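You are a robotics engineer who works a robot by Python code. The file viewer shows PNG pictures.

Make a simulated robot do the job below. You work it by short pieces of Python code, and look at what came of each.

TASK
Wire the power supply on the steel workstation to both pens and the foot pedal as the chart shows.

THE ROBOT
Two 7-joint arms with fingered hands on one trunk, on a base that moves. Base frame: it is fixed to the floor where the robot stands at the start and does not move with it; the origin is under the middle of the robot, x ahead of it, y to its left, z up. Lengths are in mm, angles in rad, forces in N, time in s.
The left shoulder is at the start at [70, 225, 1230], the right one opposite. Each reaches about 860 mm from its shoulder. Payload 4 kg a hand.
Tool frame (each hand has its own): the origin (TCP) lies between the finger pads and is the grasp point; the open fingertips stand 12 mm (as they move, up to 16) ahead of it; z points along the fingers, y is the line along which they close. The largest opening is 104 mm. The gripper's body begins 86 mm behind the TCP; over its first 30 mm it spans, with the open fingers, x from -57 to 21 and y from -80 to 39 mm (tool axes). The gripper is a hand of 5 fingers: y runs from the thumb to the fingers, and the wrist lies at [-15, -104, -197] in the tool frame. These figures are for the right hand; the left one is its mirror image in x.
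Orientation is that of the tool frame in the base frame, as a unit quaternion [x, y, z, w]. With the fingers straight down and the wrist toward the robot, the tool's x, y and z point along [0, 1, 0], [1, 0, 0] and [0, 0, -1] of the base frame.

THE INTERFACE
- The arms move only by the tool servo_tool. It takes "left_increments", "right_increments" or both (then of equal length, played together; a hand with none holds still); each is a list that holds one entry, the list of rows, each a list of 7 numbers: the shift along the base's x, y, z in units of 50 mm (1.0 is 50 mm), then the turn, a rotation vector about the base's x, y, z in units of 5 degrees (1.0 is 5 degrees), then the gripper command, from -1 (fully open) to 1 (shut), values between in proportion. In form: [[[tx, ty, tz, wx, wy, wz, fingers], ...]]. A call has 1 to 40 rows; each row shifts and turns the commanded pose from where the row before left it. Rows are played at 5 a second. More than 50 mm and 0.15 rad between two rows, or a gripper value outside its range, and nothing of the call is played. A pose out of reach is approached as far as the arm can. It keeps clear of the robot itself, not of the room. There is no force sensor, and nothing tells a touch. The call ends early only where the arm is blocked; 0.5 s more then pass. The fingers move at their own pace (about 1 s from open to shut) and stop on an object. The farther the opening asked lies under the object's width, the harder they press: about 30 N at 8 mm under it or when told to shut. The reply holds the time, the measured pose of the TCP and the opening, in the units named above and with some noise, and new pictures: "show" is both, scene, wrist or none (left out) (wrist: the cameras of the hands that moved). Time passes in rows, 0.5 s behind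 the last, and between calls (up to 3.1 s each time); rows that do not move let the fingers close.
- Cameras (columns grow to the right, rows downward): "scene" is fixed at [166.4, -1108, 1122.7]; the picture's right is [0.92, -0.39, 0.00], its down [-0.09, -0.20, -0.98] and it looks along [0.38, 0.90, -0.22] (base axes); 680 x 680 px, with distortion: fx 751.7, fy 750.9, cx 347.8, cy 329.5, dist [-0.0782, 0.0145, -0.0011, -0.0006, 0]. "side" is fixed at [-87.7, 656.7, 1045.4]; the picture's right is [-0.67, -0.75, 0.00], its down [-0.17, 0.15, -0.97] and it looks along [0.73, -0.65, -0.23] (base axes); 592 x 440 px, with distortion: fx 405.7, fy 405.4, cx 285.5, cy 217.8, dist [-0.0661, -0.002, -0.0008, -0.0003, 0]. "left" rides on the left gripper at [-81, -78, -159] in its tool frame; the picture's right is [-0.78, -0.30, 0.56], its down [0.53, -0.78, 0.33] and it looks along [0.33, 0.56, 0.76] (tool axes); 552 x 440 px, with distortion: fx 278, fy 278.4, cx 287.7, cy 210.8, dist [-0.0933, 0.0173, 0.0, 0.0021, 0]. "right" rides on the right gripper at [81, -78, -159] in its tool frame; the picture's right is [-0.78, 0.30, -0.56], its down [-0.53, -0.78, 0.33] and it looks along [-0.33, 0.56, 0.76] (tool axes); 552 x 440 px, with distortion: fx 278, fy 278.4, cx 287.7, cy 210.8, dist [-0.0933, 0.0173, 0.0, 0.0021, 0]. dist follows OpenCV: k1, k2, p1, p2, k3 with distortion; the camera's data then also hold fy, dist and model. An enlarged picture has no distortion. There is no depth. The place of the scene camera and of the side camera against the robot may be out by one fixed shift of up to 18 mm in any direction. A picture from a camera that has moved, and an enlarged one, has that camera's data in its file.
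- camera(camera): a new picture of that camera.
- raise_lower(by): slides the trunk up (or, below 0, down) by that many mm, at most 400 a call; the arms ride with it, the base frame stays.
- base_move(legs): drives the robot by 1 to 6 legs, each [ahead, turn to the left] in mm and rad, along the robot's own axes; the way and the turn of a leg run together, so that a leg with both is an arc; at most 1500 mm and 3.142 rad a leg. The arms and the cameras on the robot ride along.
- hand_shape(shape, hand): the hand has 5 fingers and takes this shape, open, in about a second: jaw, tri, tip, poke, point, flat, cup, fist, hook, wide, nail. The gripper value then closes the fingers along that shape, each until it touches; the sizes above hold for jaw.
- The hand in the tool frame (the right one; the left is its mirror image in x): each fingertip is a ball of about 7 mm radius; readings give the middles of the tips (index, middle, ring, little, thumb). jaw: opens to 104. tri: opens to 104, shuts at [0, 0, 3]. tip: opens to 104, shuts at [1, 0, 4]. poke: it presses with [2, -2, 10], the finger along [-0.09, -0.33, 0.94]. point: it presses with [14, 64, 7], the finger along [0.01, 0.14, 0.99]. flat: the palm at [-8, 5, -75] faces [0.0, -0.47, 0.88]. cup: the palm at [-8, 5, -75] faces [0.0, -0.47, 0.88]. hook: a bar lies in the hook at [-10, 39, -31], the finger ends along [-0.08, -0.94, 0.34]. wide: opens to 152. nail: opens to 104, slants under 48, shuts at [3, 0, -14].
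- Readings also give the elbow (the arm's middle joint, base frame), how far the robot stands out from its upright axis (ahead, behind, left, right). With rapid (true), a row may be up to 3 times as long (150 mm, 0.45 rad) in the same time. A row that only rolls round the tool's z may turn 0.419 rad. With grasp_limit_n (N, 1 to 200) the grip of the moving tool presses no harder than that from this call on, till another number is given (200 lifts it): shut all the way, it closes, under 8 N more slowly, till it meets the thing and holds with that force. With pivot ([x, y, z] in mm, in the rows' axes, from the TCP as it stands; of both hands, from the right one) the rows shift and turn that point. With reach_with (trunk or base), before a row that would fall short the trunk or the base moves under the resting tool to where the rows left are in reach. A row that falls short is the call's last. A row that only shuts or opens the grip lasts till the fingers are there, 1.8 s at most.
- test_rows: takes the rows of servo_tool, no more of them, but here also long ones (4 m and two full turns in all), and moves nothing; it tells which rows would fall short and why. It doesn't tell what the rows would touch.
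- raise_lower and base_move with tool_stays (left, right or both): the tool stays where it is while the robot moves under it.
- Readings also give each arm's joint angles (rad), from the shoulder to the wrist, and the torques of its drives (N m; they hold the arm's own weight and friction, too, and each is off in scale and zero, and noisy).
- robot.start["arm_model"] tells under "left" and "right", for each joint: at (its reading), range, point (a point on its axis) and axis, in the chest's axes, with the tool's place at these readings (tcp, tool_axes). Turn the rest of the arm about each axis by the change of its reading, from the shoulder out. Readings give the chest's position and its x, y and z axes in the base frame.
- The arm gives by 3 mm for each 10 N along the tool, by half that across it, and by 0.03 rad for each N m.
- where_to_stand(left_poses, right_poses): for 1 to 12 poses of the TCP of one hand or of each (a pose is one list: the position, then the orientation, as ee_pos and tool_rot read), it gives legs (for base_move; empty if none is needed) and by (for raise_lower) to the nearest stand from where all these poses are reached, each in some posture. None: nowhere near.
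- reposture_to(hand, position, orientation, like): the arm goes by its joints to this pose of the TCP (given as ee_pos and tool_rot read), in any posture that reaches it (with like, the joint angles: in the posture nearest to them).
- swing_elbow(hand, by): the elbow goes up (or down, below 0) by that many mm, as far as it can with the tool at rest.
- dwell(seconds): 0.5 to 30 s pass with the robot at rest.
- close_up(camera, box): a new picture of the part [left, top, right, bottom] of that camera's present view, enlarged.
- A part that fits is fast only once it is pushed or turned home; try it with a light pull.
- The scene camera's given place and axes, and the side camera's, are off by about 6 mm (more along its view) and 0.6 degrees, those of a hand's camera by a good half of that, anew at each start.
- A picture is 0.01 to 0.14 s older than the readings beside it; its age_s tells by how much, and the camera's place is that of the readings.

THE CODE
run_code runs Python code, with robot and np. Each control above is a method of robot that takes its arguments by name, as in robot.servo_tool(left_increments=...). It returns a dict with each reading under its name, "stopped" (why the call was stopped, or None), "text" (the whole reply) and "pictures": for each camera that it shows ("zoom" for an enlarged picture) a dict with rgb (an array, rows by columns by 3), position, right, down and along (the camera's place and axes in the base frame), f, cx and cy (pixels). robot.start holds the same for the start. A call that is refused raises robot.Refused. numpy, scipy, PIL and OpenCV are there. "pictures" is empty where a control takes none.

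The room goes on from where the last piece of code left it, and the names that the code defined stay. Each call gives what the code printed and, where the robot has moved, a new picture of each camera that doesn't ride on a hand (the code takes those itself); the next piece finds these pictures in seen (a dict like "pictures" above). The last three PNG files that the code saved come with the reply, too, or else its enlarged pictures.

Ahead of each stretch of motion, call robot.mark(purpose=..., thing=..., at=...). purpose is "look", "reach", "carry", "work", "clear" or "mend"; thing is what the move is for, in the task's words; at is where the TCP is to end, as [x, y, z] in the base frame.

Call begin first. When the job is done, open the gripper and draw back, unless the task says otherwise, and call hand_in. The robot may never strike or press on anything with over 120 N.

Request:
begin()

```text
The code runs in /workdir/runs/start0.
clock: 0.0
left_ee_pos: [590.7, 205.8, 1155.4]
left_tool_rot: [0.707, 0.707, 0.0, 0.0]
left_grip_width: 104.1
left_shape: jaw
left_fingertips: [[-6.1, 58.1, 3.4], [10.8, 58.8, 3.7], [27.7, 59.8, 0.1], [43.1, 56.3, -19.8], [-0.3, -59.6, 1.4]]
left_joint angles: [1.278, 0.656, -0.759, 1.784, 0.901, -1.796, 0.745]
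left_joint torques: [16.85, 2.24, 6.59, 0.88, -0.52, 0.59, -0.04]
left_elbow: [334.2, 412.0, 1167.6]
right_ee_pos: [553.0, -238.3, 1126.1]
right_tool_rot: [0.707, 0.707, 0.0, -0.001]
right_grip_width: 103.7
right_shape: jaw
right_fingertips: [[6.2, 58.2, 2.4], [-11.2, 59.3, 4.6], [-28.0, 59.2, -0.7], [-43.5, 57.5, -19.7], [-0.7, -58.7, 2.4]]
right_joint angles: [1.728, 1.009, -1.466, 1.96, 1.211, -1.384, 0.97]
right_joint torques: [13.09, -0.73, 8.98, -0.98, -0.64, 0.51, -0.05]
right_elbow: [262.1, -492.9, 1263.6]
trunk travel left (down, up): [-725.0, 215.0]
robot x, y, heading: [-2.5, -3.3, 0.003]
stands out: [666.0, 270.0, 496.0, 563.0]
chest position: [-0.3, 1.4, 1229.5]
chest axes: [[1.0, 0.0, -0.0002], [0.0, 1.0, 0.0], [0.0002, 0.0, 1.0]]
at 0 s; pictures: scene, side
```

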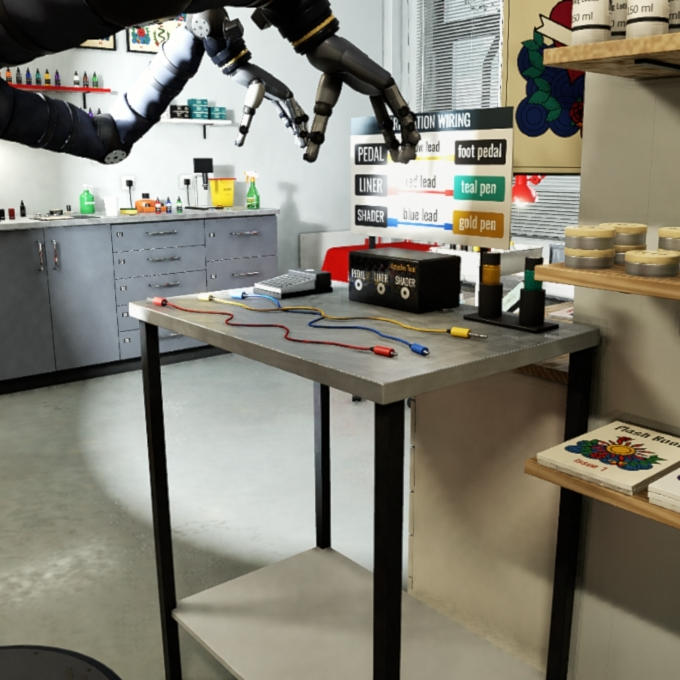

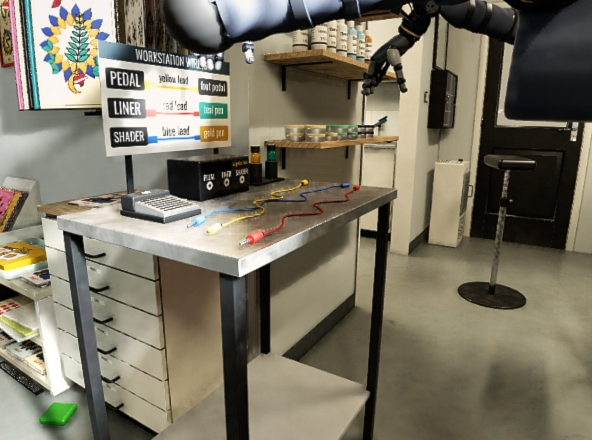

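```python
import numpy as np, cv2
from PIL import Image
print(robot.start.keys())
print({k:(v if k!='rgb' else v.shape) for k,v in robot.start['pictures']['scene'].items()})
print(robot.start['arm_model'])
def save(p,n): Image.fromarray(p['rgb'].astype(np.uint8)).save(n)
L0=robot.camera(camera='left'); R0=robot.camera(camera='right')
print(L0['text'])
L0=L0['pictures']['left']; R0=R0['pictures']['right']
print({k:(v if k!='rgb' else v.shape) for k,v in L0.items()})
save(L0,'l0.png'); save(R0,'r0.png')
z=robot.close_up(camera='scene',box=[330,90,570,340])['pictures']['zoom']; save(z,'z.png')
print({k:(v if k!='rgb' else v.shape) for k,v in z.items()})
```

```text
dict_keys(['stopped', 'text', 'clock', 'left_ee_pos', 'left_tool_rot', 'left_grip_width', 'left_shape', 'left_fingertips', 'left_joint angles', 'left_joint torques', 'left_elbow', 'right_ee_pos', 'right_tool_rot', 'right_grip_width', 'right_shape', 'right_fingertips', 'right_joint angles', 'right_joint torques', 'right_elbow', 'trunk travel left (down, up)', 'robot x, y, heading', 'stands out', 'chest position', 'chest axes', 'pictures', 'arm_model'])
{'position': array([  166.4, -1108. ,  1122.7]), 'right': array([ 0.9192, -0.3939,  0.    ]), 'down': array([-0.0873, -0.2038, -0.9751]), 'along': array([ 0.384 ,  0.8963, -0.2218]), 'f': 751.7, 'cx': 347.8, 'cy': 329.5, 'fy': 750.9, 'dist': array([-0.0782,  0.0145, -0.0011, -0.0006,  0.    ]), 'model': 'radial', 'age_s': 0.082, 'rgb': (680, 680, 3)}
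{'left': {'at': [1.27793, 0.65589, -0.75887, 1.78338, 0.89989, -1.79577, 0.74613], 'range': [[-1.15192, 2.96706], [-0.40143, 2.56563], [-2.56563, 2.56563], [0.03491, 2.51327], [-2.86234, 2.86234], [-2.00713, 2.00713], [-3.00197, 3.00197]], 'point': [[69.8, 155.0, 0.1], [69.8, 225.0, 0.1], [144.9, 285.4, -22.6], [332.4, 415.4, -63.9], [393.2, 359.3, -5.6], [485.4, 219.9, 122.8], [518.5, 219.9, 78.9]], 'axis': [[0.0, -1.0, 0.0], [0.2886, 0.0, 0.9575], [-0.7588, -0.6098, 0.2287], [0.2251, -0.5751, -0.7865], [-0.4374, 0.6617, -0.609], [-0.5421, -0.7343, -0.4086], [-0.6019, 0.0001, 0.7985]], 'slides': [False, False, False, False, False, False, False], 'tcp': [589.9, 204.8, -74.4], 'tool_axes': [[0.0001, 1.0, 0.0], [1.0, -0.0001, 0.0002], [0.0002, 0.0, -1.0]]}, 'right': {'at': [1.72788, 1.00932, -1.46677, 1.95966, 1.21056, -1.38352, 0.97093], 'range': [[-1.15192, 2.96706], [-0.40143, 2.56563], [-2.56563, 2.56563], [0.03491, 2.51327], [-2.86234, 2.86234], [-2.00713, 2.00713], [-3.00197, 3.00197]], 'point': [[69.8, -155.0, 0.1], [69.8, -225.0, 0.1], [121.8, -308.8, 8.3], [259.6, -493.7, 32.3], [330.6, -424.9, 54.0], [447.6, -254.0, 93.0], [480.7, -254.0, 49.1]], 'axis': [[0.0, -1.0, 0.0], [0.1566, 0.0, -0.9877], [0.5258, -0.8465, 0.0834], [-0.2425, -0.0552, 0.9686], [0.5551, 0.8109, 0.1852], [0.6591, -0.5646, 0.4968], [0.6019, -0.0001, -0.7986]], 'slides': [False, False, False, False, False, False, False], 'tcp': [552.0, -239.0, -104.2], 'tool_axes': [[0.0001, 1.0, 0.0], [1.0, -0.0001, 0.0001], [0.0001, 0.0, -1.0]]}}
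taken
{'position': array([ 512.1,  122.4, 1314.8]), 'right': array([-0.2962, -0.7756, -0.5574]), 'down': array([-0.7774,  0.5349, -0.331 ]), 'along': array([ 0.5548,  0.3353, -0.7614]), 'f': 278.0, 'cx': 287.7, 'cy': 210.8, 'fy': 278.4, 'dist': array([-0.0933,  0.0173,  0.    ,  0.0021,  0.    ]), 'model': 'radial', 'age_s': 0.027, 'rgb': (440, 552, 3)}
{'position': array([  166.4, -1108. ,  1122.7]), 'right': array([ 0.9192, -0.3939,  0.    ]), 'down': array([-0.0873, -0.2038, -0.9751]), 'along': array([ 0.384 ,  0.8963, -0.2218]), 'f': 2014.4, 'cx': 61.7, 'cy': 651.3, 'age_s': 0.082, 'rgb': (680, 680, 3)}
at 0 s; pictures: l0.png, r0.png, z.png
```

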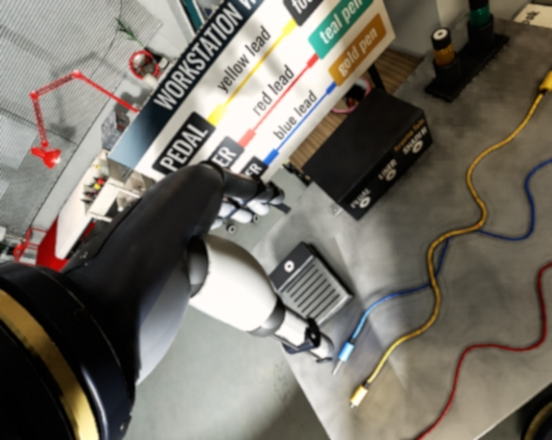

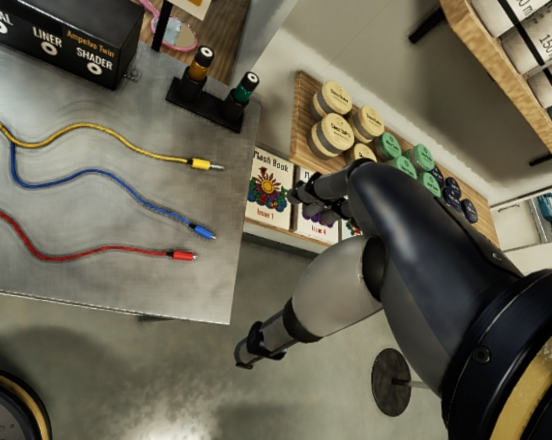

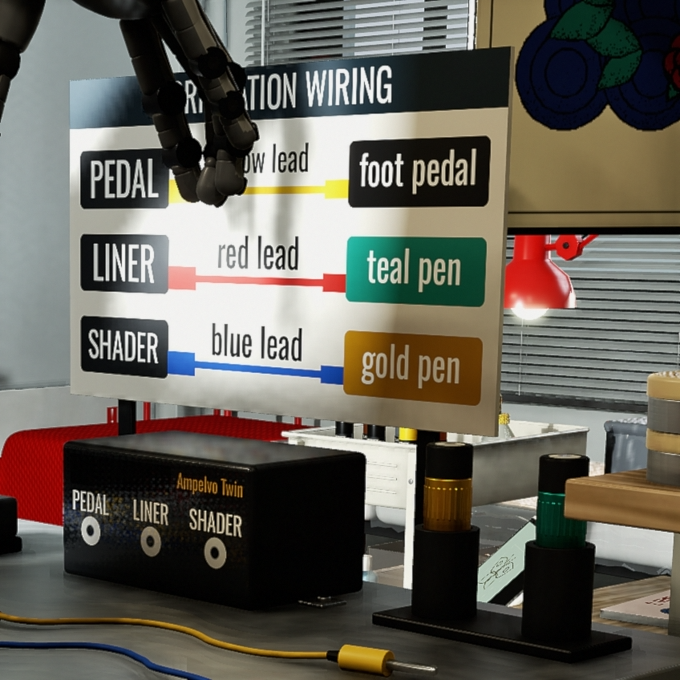

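```python
Z={}
def cu(cam,box,name):
    p=robot.close_up(camera=cam,box=box)['pictures']['zoom']; Z[name]=p; save(p,name+'.png'); return p
cu('scene',[365,280,505,380],'s_plugsR')
cu('scene',[140,250,340,330],'s_plugsL')
cu('right',[150,130,250,280],'r_plugs')
for n in Z: print(n,Z[n]['rgb'].shape,Z[n]['f'])
```

```text
s_plugsR (680, 680, 3) 3633.2
s_plugsL (680, 680, 3) 2540.2
r_plugs (443, 552, 3) 795.2
at 0 s; pictures: s_plugsR.png, s_plugsL.png, r_plugs.png
```

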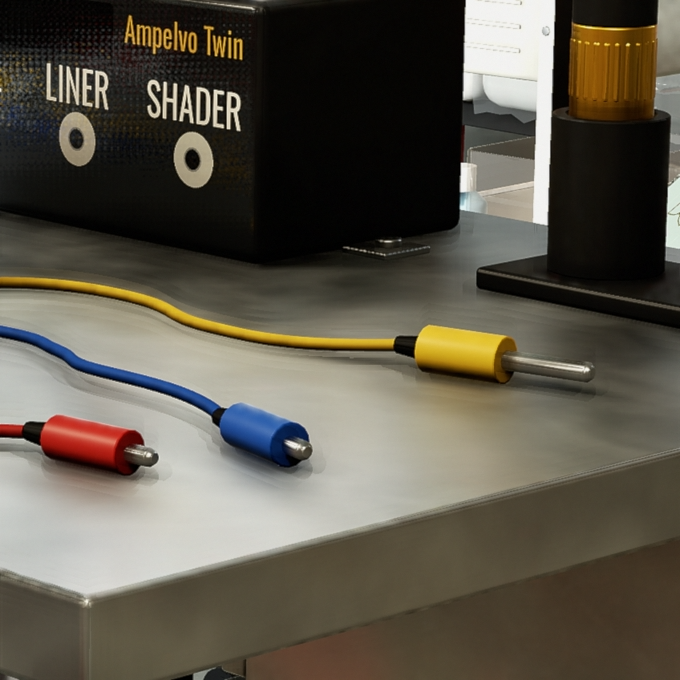

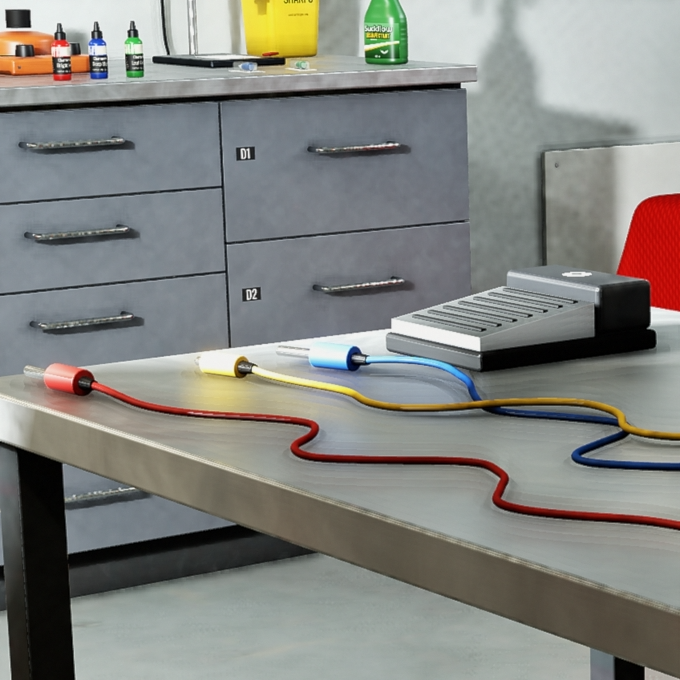

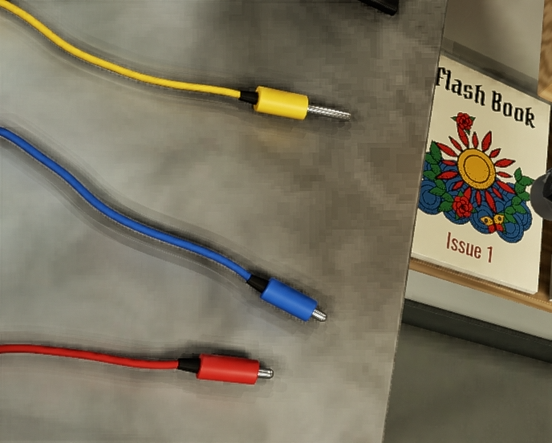

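```python
cu('side',[170,195,280,265],'d_plugs')
cu('left',[310,320,390,420],'l_plugs')
cu('right',[160,30,280,140],'r_pens')
```

```text
at 0 s; pictures: d_plugs.png, l_plugs.png, r_pens.png
```

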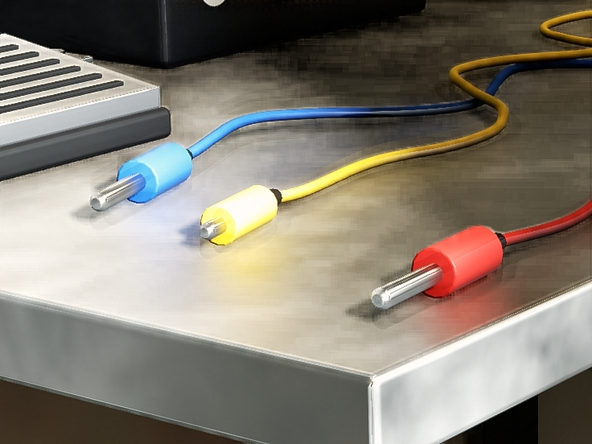

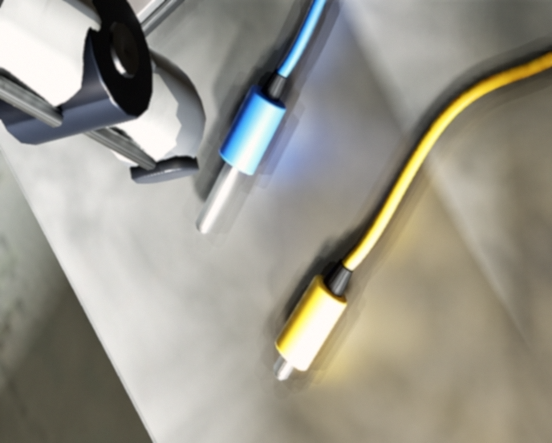

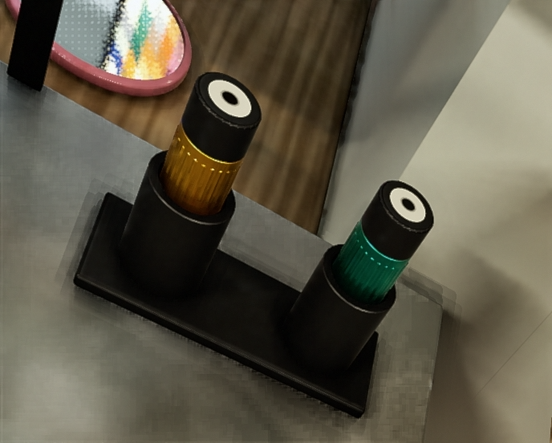

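```python
cu('side',[110,135,290,235],'d_box')
cu('left',[255,230,365,335],'l_pedal')
cu('right',[0,0,150,110],'r_box')
```

```text
at 0 s; pictures: d_box.png, l_pedal.png, r_box.png
```

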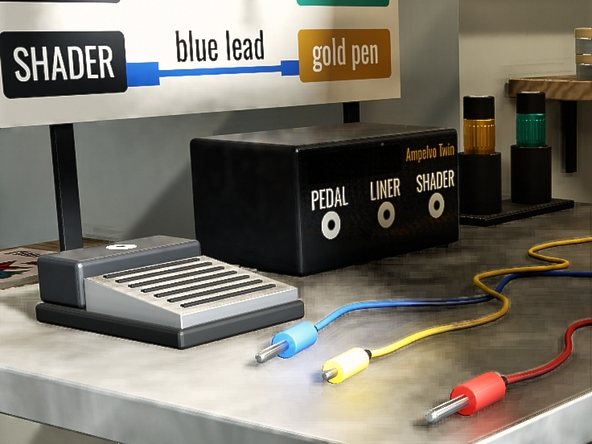

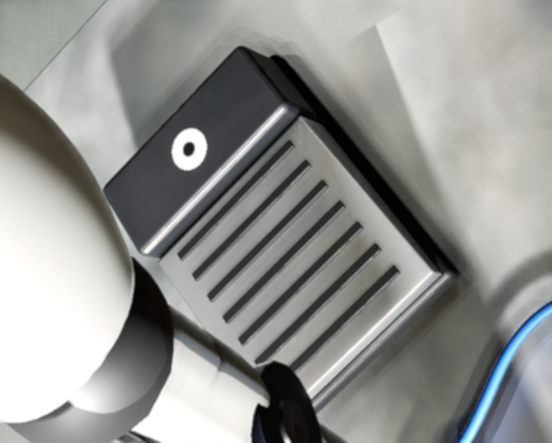

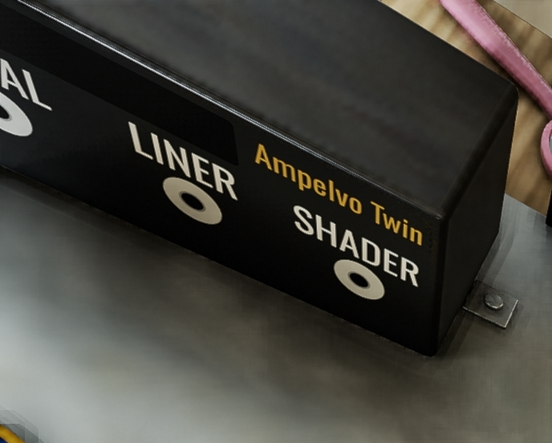

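```python
from scipy.spatial.transform import Rotation as Rot
from scipy.optimize import least_squares
def ray(p,u,v):
    if 'dist' in p and p.get('dist') is not None:
        K=np.array([[p['f'],0,p['cx']],[0,p.get('fy',p['f']),p['cy']],[0,0,1]])
        x,y=cv2.undistortPoints(np.array([[[u,v]]],float),K,np.array(p['dist']))[0,0]
    else:
        x=(u-p['cx'])/p['f']; y=(v-p['cy'])/p['f']
    d=x*np.array(p['right'])+y*np.array(p['down'])+np.array(p['along'])
    return np.array(p['position'],float), d/np.linalg.norm(d)
def proj(p,X):
    X=np.atleast_2d(np.array(X,float))-p['position']
    M=np.array([p['right'],p['down'],p['along']])
    c=X@M.T
    if 'dist' in p and p.get('dist') is not None:
        K=np.array([[p['f'],0,p['cx']],[0,p.get('fy',p['f']),p['cy']],[0,0,1]])
        return cv2.projectPoints(c,np.zeros(3),np.zeros(3),K,np.array(p['dist']))[0][:,0].squeeze()
    return np.c_[c[:,0]/c[:,2]*p['f']+p['cx'],c[:,1]/c[:,2]*p['f']+p['cy']].squeeze()
def tri(obs):
    A=np.zeros((3,3));b=np.zeros(3);rs=[]
    for p,u,v in obs:
        if isinstance(p,str): p=Z[p]
        o,d=ray(p,u,v); M=np.eye(3)-np.outer(d,d); A+=M;b+=M@o; rs.append((o,d))
    X=np.linalg.solve(A,b)
    return X,[round(float(np.linalg.norm(np.cross(X-o,d))),1) for o,d in rs]
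def onz(p,u,v,z):
    if isinstance(p,str): p=Z[p]
    o,d=ray(p,u,v); return o+d*(z-o[2])/d[2]
np.set_printoptions(precision=1,suppress=True)
Z['z']=z; Z['L0']=L0; Z['R0']=R0; Z['S0']=robot.start['pictures']['scene']; Z['D0']=robot.start['pictures']['side']
ro={'shader':[('s_plugsR',193,159),('d_box',436,205),('r_box',359,279)],
'liner':[('s_plugsR',77,139),('d_box',386,214),('r_box',192,200)],
'pedalS':[('z',91,530),('d_box',331,225)],
'foot':[('s_plugsL',576,274),('d_box',121,246),('l_pedal',189,149)],
'gold':[('z',449,444),('d_box',479,96),('r_pens',230,98)],
'teal':[('z',564,457),('d_box',531,92),('r_pens',408,205)],
'Ytip':[('s_plugsR',593,372),('r_plugs',350,116)],
'Bs_tip':[('s_plugsR',306,451),('r_plugs',326,317)],
'Rs_tip':[('s_plugsR',155,458),('r_plugs',273,373)],
'Btip':[('s_plugsL',277,350),('d_plugs',96,203),('l_plugs',203,230)],
'Ys_tip':[('d_plugs',205,232),('l_plugs',281,377)],
'Rtip':[('s_plugsL',25,371),('d_plugs',378,299)],
}
for k,o in ro.items(): print(k,*tri(o))
```

```text
shader [767.9  47.  897.9] [4.7, 3.4, 4.3]
liner [750.3 106.  898. ] [5.3, 3.4, 4.3]
pedalS [733.1 161.3 896.6] [3.3, 3.3]
foot [702.  334.1 904.9] [7.6, 4.2, 6.3]
gold [864.3 -71.3 975.7] [4.0, 3.7, 4.8]
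teal [ 888.8 -151.5  975.2] [4.1, 4.3, 5.5]
Ytip [ 779.9 -195.9  864.9] [2.2, 2.2]
Bs_tip [ 654.9 -241.9  864.4] [1.6, 1.6]
Rs_tip [ 612.9 -231.   864.2] [1.6, 1.6]
Btip [519.2 341.5 868.8] [8.1, 5.3, 7.4]
Ys_tip [474.  330.1 872.1] [4.3, 4.3]
Rtip [369.8 332.8 868.3] [5.9, 5.9]
at 0 s; pictures: none, as the robot has not moved
```

```python
rough={k:tri(o)[0] for k,o in ro.items()}
base={'scene':Z['S0'],'side':Z['D0'],'left':L0,'right':R0}
def zoom_at(cam,X,mag=6,ref=None):
    p=ref if ref is not None else base[cam]
    h,w=p['rgb'].shape[:2]
    u,v=proj(p,X) if len(X)==3 else X
    bw,bh=w/mag,h/mag
    l=min(max(u-bw/2,0),w-bw); t=min(max(v-bh/2,0),h-bh)
    return robot.close_up(camera=cam,box=[int(l),int(t),int(l+bw),int(t+bh)])['pictures']['zoom']
def crop(p,c,half=60,scale=3,marks=()):
    u,v=proj(p,c) if len(c)==3 else c
    u0,v0=int(round(u))-half,int(round(v))-half
    im=np.array(Image.fromarray(p['rgb'].astype(np.uint8)).crop((u0,v0,u0+2*half,v0+2*half)).resize((2*half*scale,)*2,Image.BICUBIC))
    for m in marks:
        m=np.atleast_2d(m)
        for q in m:
            cv2.circle(im,(int(round(((q[0]-u0+.5)*scale-.5)*16)),int(round(((q[1]-v0+.5)*scale-.5)*16))),20,(255,0,255),-1,cv2.LINE_AA,4)
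    return im,(u0,v0)
def montage(ims,n,name):
    h=max(i.shape[0] for i in ims); w=max(i.shape[1] for i in ims)
    r=(len(ims)+n-1)//n
    M=np.zeros((r*h,n*w,3),np.uint8)
    for k,i in enumerate(ims): M[(k//n)*h:(k//n)*h+i.shape[0],(k%n)*w:(k%n)*w+i.shape[1]]=i
    Image.fromarray(M).save(name)
vis={'shader':['scene','side','left','right'],'liner':['scene','side','left','right'],'pedalS':['scene','side','left','right'],'foot':['scene','side','left'],'gold':['left','right'],'teal':['right']}
RZ={};ims=[]
for k,cs in vis.items():
    for c in cs:
        p=zoom_at(c,rough[k]); RZ[k,c]=p
        im,o=crop(p,rough[k],60,2); cv2.putText(im,f'{k} {c}',(2,12),0,.45,(0,255,0)); ims.append(im)
montage(ims,5,'m.png')
```

```text
at 0 s; pictures: m.png
```

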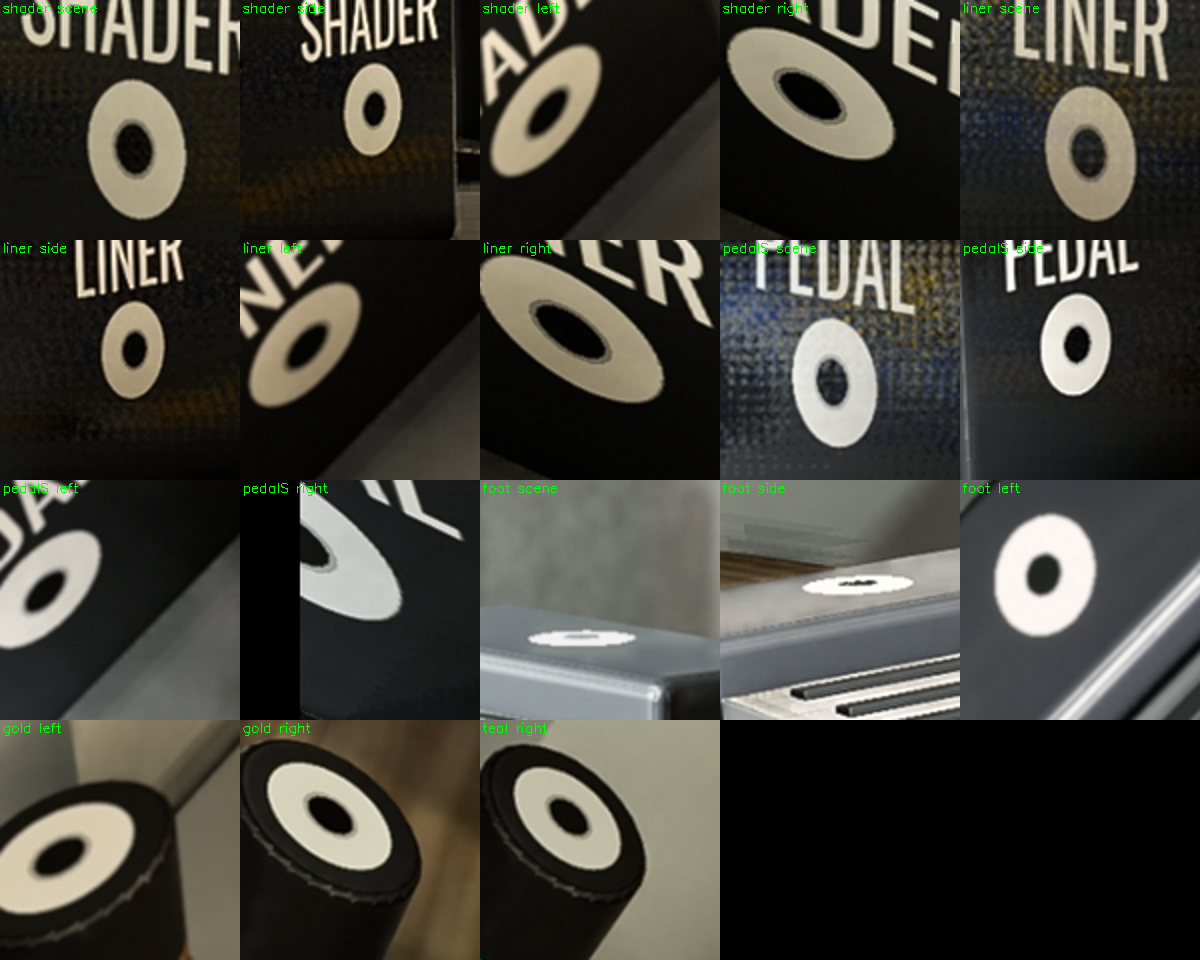

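```python
from scipy import ndimage as ndi
def ring(p,uv,R=70,thr=None,up=4):
    g=p['rgb'].astype(np.float32).mean(2)
    u0,v0=int(uv[0])-R,int(uv[1])-R
    G=np.array(Image.fromarray(g).crop((u0,v0,u0+2*R,v0+2*R)).resize((2*R*up,)*2,Image.BICUBIC))
    if thr is None:
        thr=(np.percentile(G,97)+np.percentile(G,35))/2
    B=(G>thr).astype(np.uint8)
    cs,h=cv2.findContours(B,cv2.RETR_CCOMP,cv2.CHAIN_APPROX_NONE)
    best=None
    for c,hh in zip(cs,h[0]):
        if hh[3]>=0 or len(c)<60: continue
        e=cv2.fitEllipse(c); A=np.pi*e[1][0]*e[1][1]/4; a=cv2.contourArea(c)
        if abs(a/A-1)>0.06 or hh[2]<0: continue
        d=np.hypot(e[0][0]/up-R,e[0][1]/up-R)
        if best is None or a/(1+d/30)>best[0]: best=(a/(1+d/30),e,c)
    if best is None: return None
    e=best[1]; c=(best[2][:,0]+.5)/up-.5+[u0,v0]
    return np.array([(e[0][0]+.5)/up-.5+u0,(e[0][1]+.5)/up-.5+v0]),np.array(e[1])/up,c
RO={}
for (k,c),p in RZ.items():
    if (k,c)==('pedalS','right'): continue
    r=ring(p,proj(p,rough[k]),R=85,thr=215 if k=='foot' and c!='left' else None)
    if r is None: print(k,c,None); continue
    RO[k,c]=r
    depth=(rough[k]-p['position'])@p['along']
    print(k,c,r[0],r[1],round(p['f']),round(r[1].max()/p['f']*depth,2))
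roughP={'Yl':(760,-152,865),'Bs':(653,-217,865),'Rs':(603,-208,865),'Bl':(540,298,866),'Ys':(484,305,866),'Rl':(385,290,866)}
PZ={};ims=[]
for k,cs in {'Yl':['scene','side','right','left'],'Bs':['scene','side','right'],'Rs':['scene','side','right'],'Bl':['scene','side','left'],'Ys':['scene','side','left'],'Rl':['scene','side']}.items():
    for c in cs:
        p=zoom_at(c,roughP[k]); PZ[k,c]=p
        im,o=crop(p,roughP[k],150,1); cv2.putText(im,f'{k} {c} {o}',(2,12),0,.45,(0,255,0)); ims.append(im)
montage(ims,5,'m.png')
```

```text
shader scene [348.  360.2] [47.6 69.2] 4508 20.2
shader side [306.  222.2] [28.  45.8] 2414 19.92
shader left [241.5 224.7] [33.9 76.7] 1536 21.68
shader right [276.  217.3] [45.2 94.6] 1356 27.14
liner scene [347.9 358. ] [43.8 66.6] 4508 20.13
liner side [304.  221.4] [30.3 47.6] 2410 19.73
liner left [244.8 220.7] [34.7 73.6] 1589 20.56
liner right [268.9 212.9] [ 44.8 107.7] 1288 30.05
pedalS scene [339.8 354.7] [41.6 64.6] 4470 20.32
pedalS side [298.3 216.8] [34.6 50.7] 2403 20.04
pedalS left [234.2 220.4] [35.7 72.8] 1625 20.34
foot scene [333.4 363.9] [ 6.7 50.4] 4504 17.3
foot side [310.6 216.1] [ 8.4 54.8] 2384 18.71
foot left [260.  211.2] [49.1 61.2] 1647 18.15
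gold left [240.9 216.7] [43.  79.6] 1388 22.28
gold right [270.2 219.8] [39.5 71.2] 1468 20.5
teal right [267.2 219.8] [36.  62.9] 1532 19.03
at 0 s; pictures: m.png
```

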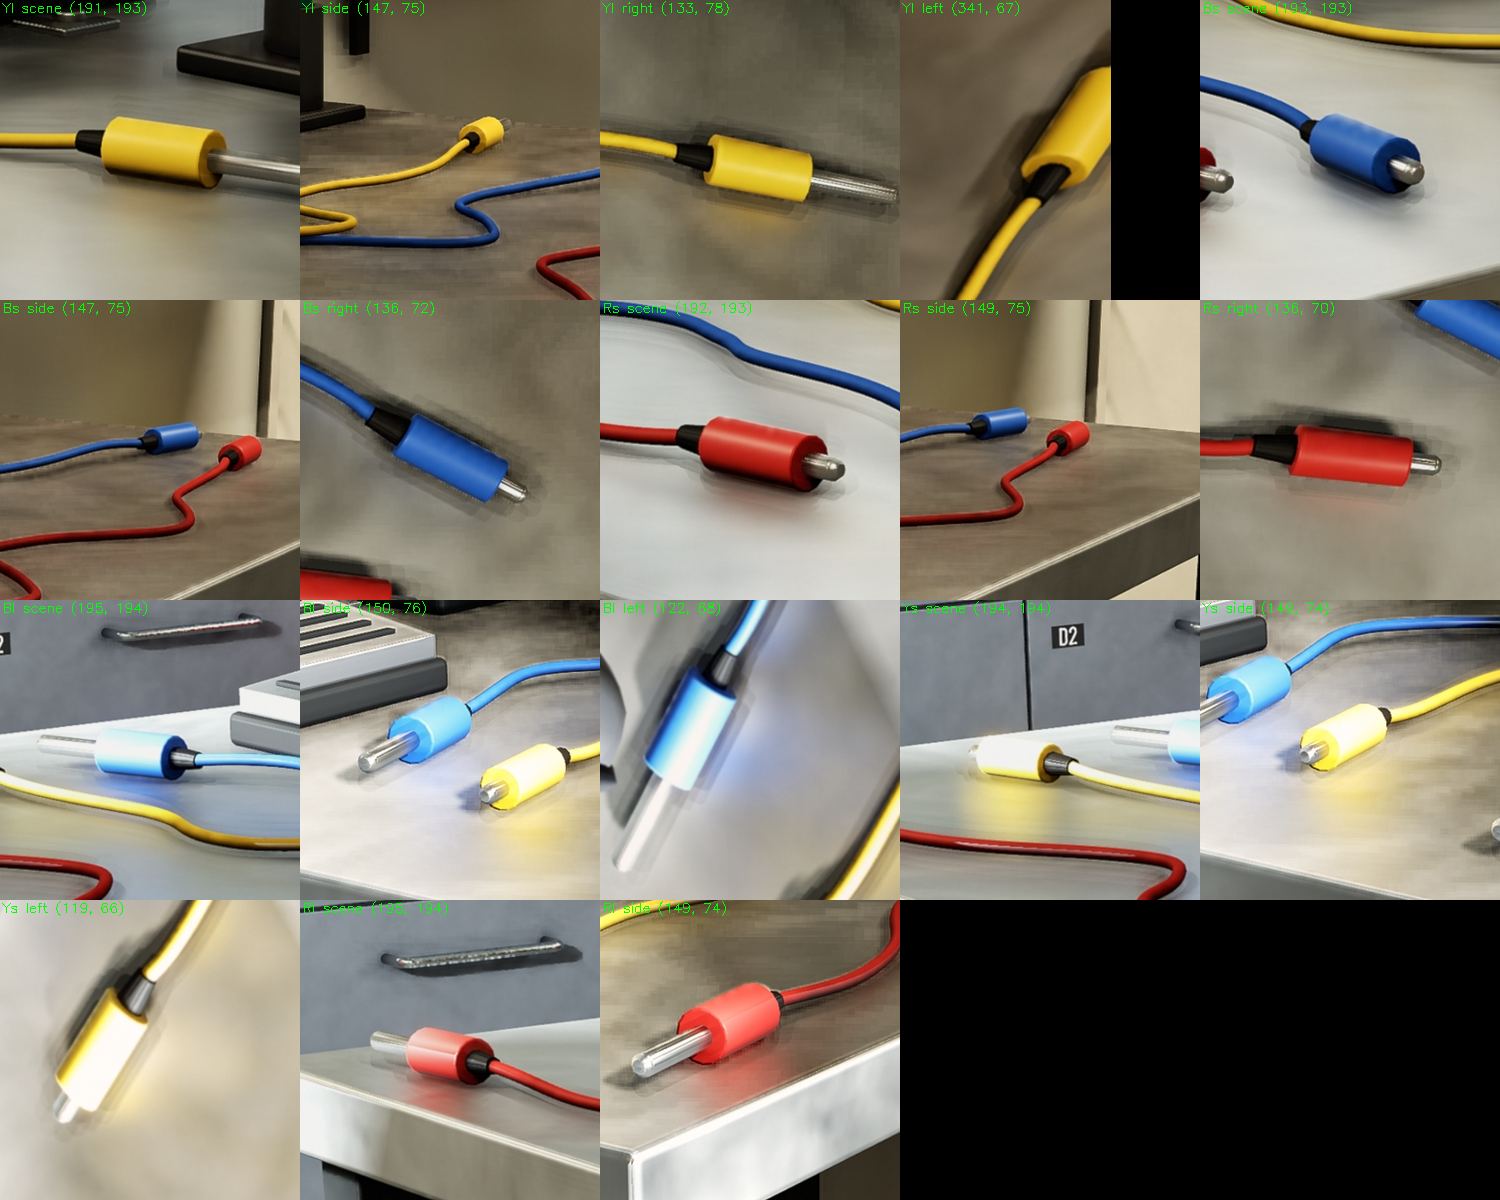

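```python
np.set_printoptions(precision=2,suppress=True)
for i in range(4):
    r=robot.camera(camera='right'); p=r['pictures']['right']; print(p['position'],p['along']*100,r.keys() if i==0 else '')
for k in RZ:
    if k[1]=='right': print(RZ[k]['position'],RZ[k]['along']*100)
cu('scene',[290,10,450,170],'s_hand')
cu('side',[345,0,445,100],'d_hand')
cu('scene',[190,10,330,150],'s_handL')
```

```text
[ 474.2 -159.  1285. ] [ 55.45 -33.4  -76.22] dict_keys(['stopped', 'text', 'taken', 'pictures'])
[ 474.2 -159.  1285. ] [ 55.45 -33.4  -76.22] 
[ 474.2 -159.  1285. ] [ 55.45 -33.4  -76.22] 
[ 474.2 -159.  1285. ] [ 55.45 -33.4  -76.22] 
[ 474.2 -159.  1285. ] [ 55.45 -33.4  -76.22]
[ 474.2 -159.  1285. ] [ 55.45 -33.4  -76.22]
[ 474.2 -159.  1285. ] [ 55.45 -33.4  -76.22]
[ 474.2 -159.  1285. ] [ 55.45 -33.4  -76.22]
[ 474.2 -159.  1285. ] [ 55.45 -33.4  -76.22]
at 0 s; pictures: s_hand.png, d_hand.png, s_handL.png
```

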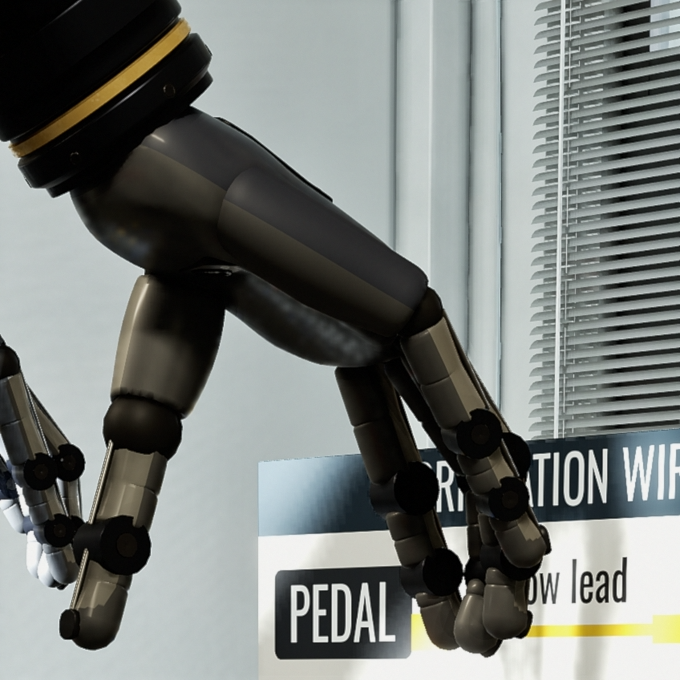

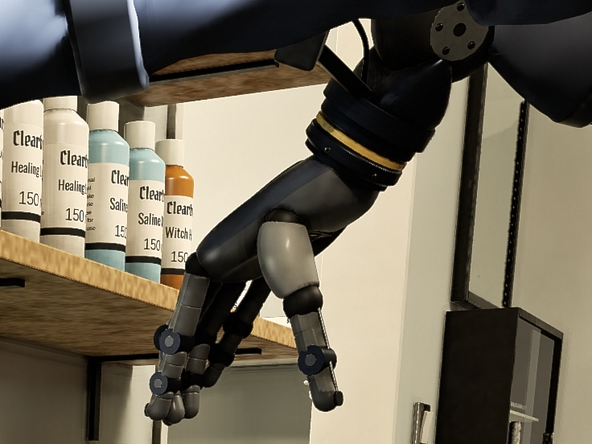

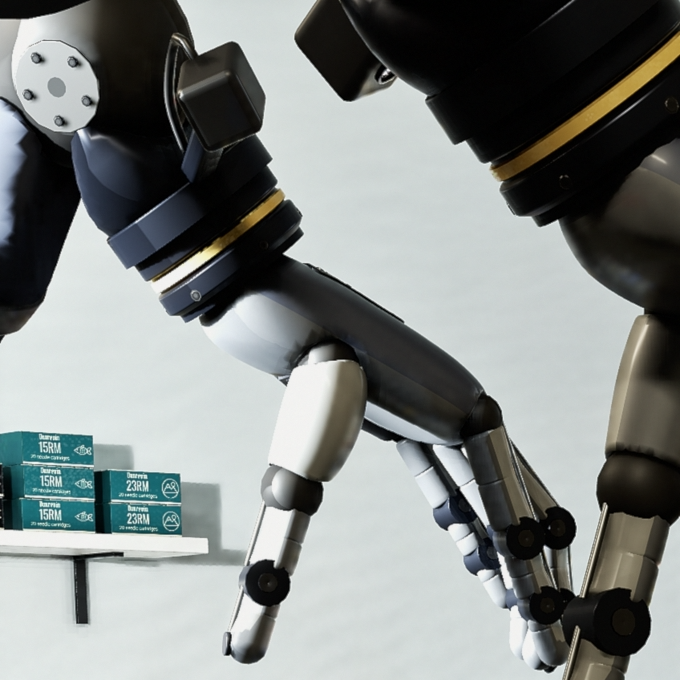

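```python
OBS=[] # (cam, pic, uv, name, sigma_px)
for (k,c),r in RO.items(): OBS.append((c,RZ[k,c],r[0],k,0.7))
man={('Yl','scene'):((191,193),{'j':(77,141)}),('Yl','side'):((147,75),{'j':(168,144)}),('Yl','right'):((133,78),{'j':(74,152),'t':(296,195)}),('Yl','left'):((341,67),{'j':(134,201)}),
('Bs','scene'):((193,193),{'j':(104,126),'t':(218,174)}),('Bs','side'):((147,75),{'j':(143,142)}),('Bs','right'):((136,72),{'j':(71,111),'t':(224,197)}),
('Rs','scene'):((192,193),{'j':(79,137),'t':(240,169)}),('Rs','side'):((149,75),{'j':(151,149)}),('Rs','right'):((136,70),{'j':(52,146),'t':(240,165)}),
('Bl','scene'):((195,194),{'j':(199,160),'t':(38,143)}),('Bl','side'):((150,76),{'t':(65,165)}),('Bl','left'):((122,68),{'j':(132,55),'t':(21,267)}),
('Ys','scene'):((194,194),{'j':(173,168),'t':(70,150)}),('Ys','side'):((149,74),{'j':(190,114),'t':(106,158)}),('Ys','left'):((119,66),{'j':(148,78),'t':(62,219)}),
('Rl','scene'):((195,194),{'j':(192,167),'t':(73,139)}),('Rl','side'):((149,74),{'j':(183,98),'t':(40,167)})}
for (k,c),(o,d) in man.items():
    for n,uv in d.items(): OBS.append((c,PZ[k,c],np.array(o)+uv,k+n,2.0))
OBS.append(('scene',Z['s_plugsR'],np.array([592,372]),'Ylt',2))
OBS.append(('side',Z['d_plugs'],np.array([374,376]),'cFL',2.5))
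OBS.append(('scene',Z['s_plugsR'],np.array([85,601]),'cFR',3))
OBS.append(('right',R0,np.array([229.5,323.5]),'cFR',1))
OBS.append(('scene',Z['S0'],np.array([129,303]),'cFL',1))
for n,pc,uv in [('gold','z',(449,444)),('teal','z',(564,457))]: OBS.append(('scene',Z[pc],np.array(uv),n,1.5))
for n,pc,uv in [('gold','d_box',(479,96)),('teal','d_box',(531,92))]: OBS.append(('side',Z[pc],np.array(uv),n,1.5))
# thumb tips (ball middles)
def tool2w(pos,q,X): return np.array(pos)+Rot.from_quat(q).apply(X)
known={'thR':tool2w([552.3,-238.8,1126],[.7071,.7071,0,0],[0,-59.3,2]),'thL':tool2w([590.1,205.1,1155.5],[.7071,.7071,0,0],[0,-59.6,2])}
OBS+= [('scene',Z['s_hand'],np.array([93,627]),'thR',3),('side',Z['d_hand'],np.array([324,398]),'thR',3),('scene',Z['s_handL'],np.array([248,646]),'thL',3)]
CAMS=['scene','side','left','right']
CAL={c:np.zeros(6) for c in CAMS}
def corr(p,c,cal=None):
    d=(cal or CAL)[c]
    M=np.array([p['right'],p['down'],p['along']],float).T
    U,_,Vt=np.linalg.svd(M); M=U@Vt
    q={k:v for k,v in p.items()}
    q['position']=np.array(p['position'])+M@d[:3]
    M2=M@Rot.from_rotvec(d[3:]).as_matrix()
    q['right'],q['down'],q['along']=M2.T
    return q
def BA(OBS,extra=None,verbose=True):
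    names=sorted({o[3] for o in OBS})
    X0=[]
    for n in names:
        ob=[(corr(o[1],o[0]),*o[2]) for o in OBS if o[3]==n]
        X0.append(known[n] if n in known else tri(ob)[0])
    x0=np.r_[np.concatenate([CAL[c] for c in CAMS]),np.ravel(X0),0,0,0]
    def un(x): return {c:x[6*i:6*i+6] for i,c in enumerate(CAMS)},{n:x[24+3*i:27+3*i] for i,n in enumerate(names)},x[-3:]
    def f(x):
        cal,P,sh=un(x); r=[]
        for c,p,uv,n,s in OBS: r+=list((proj(corr(p,c,cal),P[n])-uv)/s)
        for c in CAMS:
            if c in('scene','side'):
                b=base[c]; M=np.array([b['right'],b['down'],b['along']])
                r+=list((cal[c][:3]-M@sh)/[4,4,7])+list(cal[c][3:]/0.007)
            else: r+=list(cal[c][:3]/[2.3,2.3,3.5])+list(cal[c][3:]/0.004)
        r+=list(sh/8)
        for n in known:
            if n in P: r+=list((P[n]-known[n])/1.2)
        if extra: r+=extra(P)
        return np.array(r)
    s=least_squares(f,x0,loss='soft_l1',x_scale='jac')
    cal,P,sh=un(s.x)
    if verbose:
        res=f(s.x)[:2*len(OBS)].reshape(-1,2)
        for o,r in zip(OBS,res):
            if np.linalg.norm(r)>1.5: print('res',o[0],o[3],r*o[4])
        for c in CAMS: print(c,cal[c][:3],np.degrees(cal[c][3:]))
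        print('shift',sh,'cost',s.cost)
    return cal,P
def extra(P):
    r=[(P['shader'][2]-P['liner'][2])/.1,(P['pedalS'][2]-P['liner'][2])/.1,(P['gold'][2]-P['teal'][2])/.2]
    r+=list((P['shader']+P['pedalS']-2*P['liner'])/.2)
    zs=[P[n][2] for n in P if n[-1] in 'jt' and len(n)==3 and n!='foot']
    r+=list((np.array(zs)-np.mean(zs))/.7)
    r.append((P['cFL'][2]-P['cFR'][2])/.5)
    return r
cal,P=BA(OBS,extra); CAL.update(cal)
for n in P: print(n,P[n])
for k in roughP:
    d=P[k+'t']-P[k+'j']; print(k,np.linalg.norm(d).round(1),np.degrees(np.arctan2(d[1],d[0])).round(1))
d=P['pedalS']-P['shader']; print(np.linalg.norm(d),np.degrees(np.arctan2(-d[0],d[1])))
d=P['cFL']-P['cFR']; print(np.linalg.norm(d),np.degrees(np.arctan2(-d[0],d[1])))
```

```text
res right Bsj [-1.47  3.53]
res side Rsj [ 3.29 -2.78]
res left Ysj [ 3.42 -0.73]
scene [-5.38  3.86 13.06] [0.34 0.36 0.4 ]
side [-7.32  3.55 -8.81] [-0.06 -0.04 -0.41]
left [ 0.26  0.62 -3.55] [-0.15 -0.05 -0.13]
right [ 1.24 -0.64  0.31] [0.01 0.38 0.03]
shift [-0.96  9.84 -3.41] cost 18.588326657460065
Blj [560.05 291.53 867.69]
Blt [522.15 346.99 867.43]
Bsj [ 651.97 -196.96  868.15]
Bst [ 654.56 -244.29  867.33]
Rlj [402.75 275.3  868.  ]
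Rlt [376.95 340.34 868.04]
Rsj [ 594.59 -189.43  867.04]
Rst [ 612.96 -233.18  867.6 ]
Ylj [ 746.42 -139.07  867.63]
Ylt [ 779.03 -198.52  867.84]
Ysj [495.65 295.87 867.24]
Yst [472.1  337.06 867.03]
cFL [346.17 363.87 859.66]
cFR [ 547.04 -324.73  859.62]
foot [707.16 340.8  901.93]
gold [872.08 -68.04 973.04]
liner [757.61 110.3  895.02]
pedalS [740.18 169.97 895.  ]
shader [775.01  50.61 895.02]
teal [ 895.72 -148.82  973.04]
thL [ 530.57  205.09 1153.18]
thR [ 493.03 -238.71 1124.05]
Yl 67.8 -61.3
Bs 47.4 -86.9
Rs 47.5 -67.2
Bl 67.2 124.4
Ys 47.4 119.8
Rl 70.0 111.6
124.3424214028393 16.265376707100746
717.2959300388851 16.262873667096734
at 0 s; pictures: none, as the robot has not moved
```

```python
yaw=np.radians(16.265); U=np.array([np.cos(yaw),np.sin(yaw),0]); V=np.array([-np.sin(yaw),np.cos(yaw),0]); W=np.array([0,0,1.])
T=lambda X: np.array([U,V,W])@np.array(X)
Ti=lambda X: np.array([U,V,W]).T@np.array(X)
camof=lambda n:{'s':'scene','z':'scene','S':'scene','d':'side','D':'side','l':'left','L':'left','r':'right','R':'right'}[n[0]]
C=lambda n: corr(Z[n],camof(n))
def tr(*obs):
    X,e=tri([(C(n),u,v) for n,u,v in obs]); return T(X),e
print('chart TR',tr(('z',513,46),('D0',230,63)))
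print('chart TL',tr(('z',69,80),('D0',99,40)))
print('chart BL',tr(('z',70,393),('D0',106,156)))
print('chart BR',tr(('z',499,437),('D0',229,148)))
print('box top FR',tr(('z',252,467),('d_box',456,128),('r_box',441,216)))
print('box top FL',tr(('z',65,445),('d_box',298,148)))
print('box top BR',tr(('z',364,453),('r_box',516,86)))
print('box top BL',T(onz(C('d_box'),191,140,945)))
print('tin shelf corner',tr(('S0',535,266),('R0',297,71)))
print('pedal top corners',[T(onz(C('l_pedal'),u,v,902)) for u,v in [(243,47),(105,189),(148,254),(293,104)]])
print('pedal front',[T(onz(C('l_pedal'),u,v,870)) for u,v in [(457,272),(316,412)]])
print('holder',[T(onz(C('r_pens'),u,v,866)) for u,v in [(75,275),(362,410),(378,333),(108,193)]])
for n in P: print(n,T(P[n]))
cu('side',[220,0,420,180],'d_shelf'); cu('scene',[480,0,680,330],'s_shelf'); cu('scene',[0,480,420,680],'s_base')
```

```text
chart TR (array([ 890.44, -288.91, 1209.66]), [0.5, 0.5])
chart TL (array([ 889.16,  132.04, 1209.6 ]), [0.8, 0.8])
chart BL (array([891.12, 135.  , 970.74]), [0.5, 0.5])
chart BR (array([ 897.57, -284.86,  967.48]), [1.9, 1.9])
box top FR (array([ 759.99, -199.02,  954.09]), [0.4, 0.7, 0.5])
box top FL (array([759.59, -15.48, 952.45]), [0.5, 0.5])
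box top BR (array([ 864.71, -199.66,  954.07]), [0.2, 0.2])
box top BL [932.03 -72.73 945.  ]
tin shelf corner (array([ 801.22, -433.16,  997.59]), [38.6, 38.6])
pedal top corners [array([790.34,  81.23, 902.  ]), array([791.78, 173.34, 902.  ]), array([752.91, 172.06, 902.  ]), array([752.97,  79.69, 902.  ])]
pedal front [array([666.95,  78.53, 870.  ]), array([665.72, 160.71, 870.  ])]
holder [array([ 789.07, -277.02,  866.  ]), array([ 790.14, -425.59,  866.  ]), array([ 847.53, -426.68,  866.  ]), array([ 847.05, -278.02,  866.  ])]
Blj [619.29 123.01 867.69]
Blt [598.43 186.85 867.43]
Bsj [ 570.71 -371.68  868.15]
Bst [ 559.95 -417.84  867.33]
Rlj [463.74 151.48 868.  ]
Rlt [457.19 221.14 868.04]
Rsj [ 517.74 -348.38  867.04]
Rst [ 523.11 -395.53  867.6 ]
Ylj [ 677.6  -342.56  867.63]
Ylt [ 692.25 -408.76  867.84]
Ysj [558.68 145.21 867.24]
Yst [547.61 191.35 867.03]
cFL [434.22 252.35 859.66]
cFR [ 434.2  -464.94  859.62]
foot [774.31 129.1  901.93]
gold [ 818.12 -309.57  973.04]
liner [ 758.18 -106.31  895.02]
pedalS [758.16 -44.14 895.  ]
shader [ 758.16 -168.48  895.02]
teal [ 818.19 -393.74  973.04]
thL [ 566.77   48.28 1153.18]
thR [ 406.43 -367.24 1124.05]
at 0 s; pictures: d_shelf.png, s_shelf.png, s_base.png
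```

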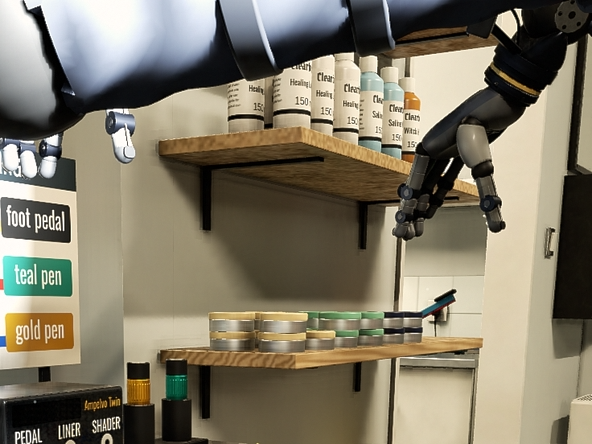

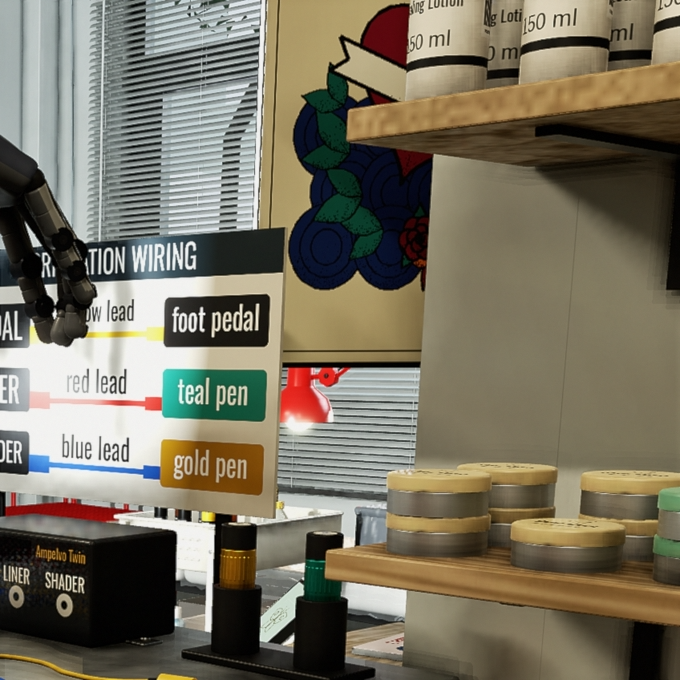

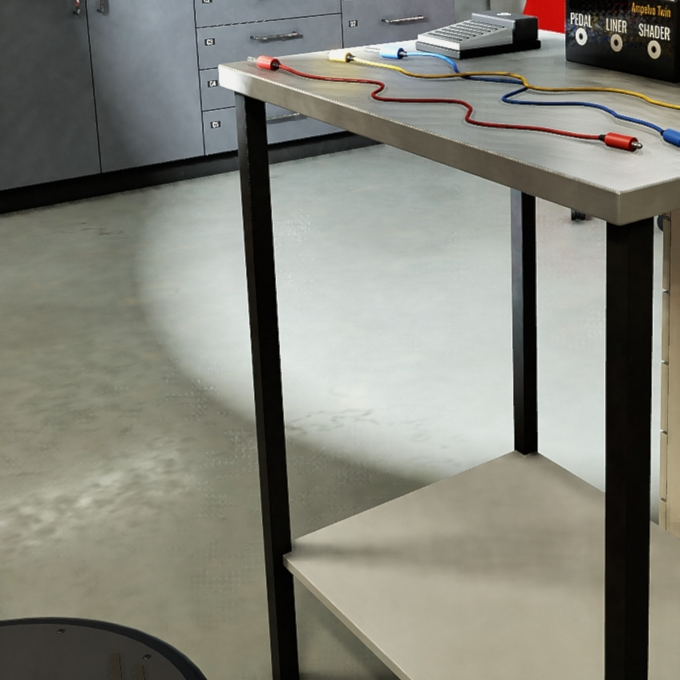

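```python
print('tin shelf front corner',tr(('s_shelf',326,550),('d_shelf',296,354)))
print('bottle shelf front corner',tr(('s_shelf',348,111),('d_shelf',301,127)))
zt=tr(('s_shelf',326,550),('d_shelf',296,354))[0][2]; zb=tr(('s_shelf',348,111),('d_shelf',301,127))[0][2]
print('tin shelf back corner',T(onz(C('R0'),297,71,zt)),T(onz(C('d_shelf'),160,350,zt)), 'front far',T(onz(C('s_shelf'),680,592,zt)))
print('bottle back',T(onz(C('d_shelf'),159,141,zb)))
print('low shelf',tr(('s_base',284,556),('D0',248,352)))
# top-down rectified view from the hand cameras
def topdown(p,z=862,ur=(400,920),vr=(-500,300),s=1.3):
    uu,vv=np.meshgrid(np.arange(ur[1],ur[0],-1/s),np.arange(vr[1],vr[0],-1/s),indexing='ij')
    X=uu[...,None]*U+vv[...,None]*V+z*W
    q=proj(p,X.reshape(-1,3)).reshape(*uu.shape,2).astype(np.float32)
    return cv2.remap(p['rgb'].astype(np.uint8),q[...,0],q[...,1],cv2.INTER_CUBIC)
a=topdown(C('L0')); b=topdown(C('R0')); c=topdown(C('S0'))
m=a.copy(); m[:,560:]=b[:,560:]
montage([m,c],1,'m.png')
# plug body measure
for k,c in [('Yl','right'),('Rs','right')]:
    p=corr(PZ[k,c],c); j,t=P[k+'j'],P[k+'t']; d=(t-j)/np.linalg.norm(t-j); n=np.cross(d,j-p['position']); n/=np.linalg.norm(n)
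    ss,tt=np.meshgrid(np.arange(-10,80,.1),np.arange(-15,15,.1))
    X=j+ss[...,None]*d+tt[...,None]*n
    q=proj(p,X.reshape(-1,3)).reshape(*ss.shape,2).astype(np.float32)
    im=cv2.remap(p['rgb'].astype(np.uint8),q[...,0],q[...,1],cv2.INTER_CUBIC)
    ims=[im] if k=='Yl' else ims+[im]
montage(ims,1,'m2.png')
```

```text
tin shelf front corner (array([ 692.1 , -487.45,  980.6 ]), [0.0, 0.0])
bottle shelf front corner (array([ 693.32, -487.05, 1259.71]), [0.4, 0.4])
tin shelf back corner [ 895.27 -478.03  980.6 ] [ 892.66 -462.76  980.6 ] front far [ 692.01 -724.45  980.6 ]
bottle back [ 911.02 -489.18 1259.71]
low shelf (array([478.24,  15.45, 447.  ]), [153.1, 153.1])
at 0 s; pictures: m.png, m2.png
```

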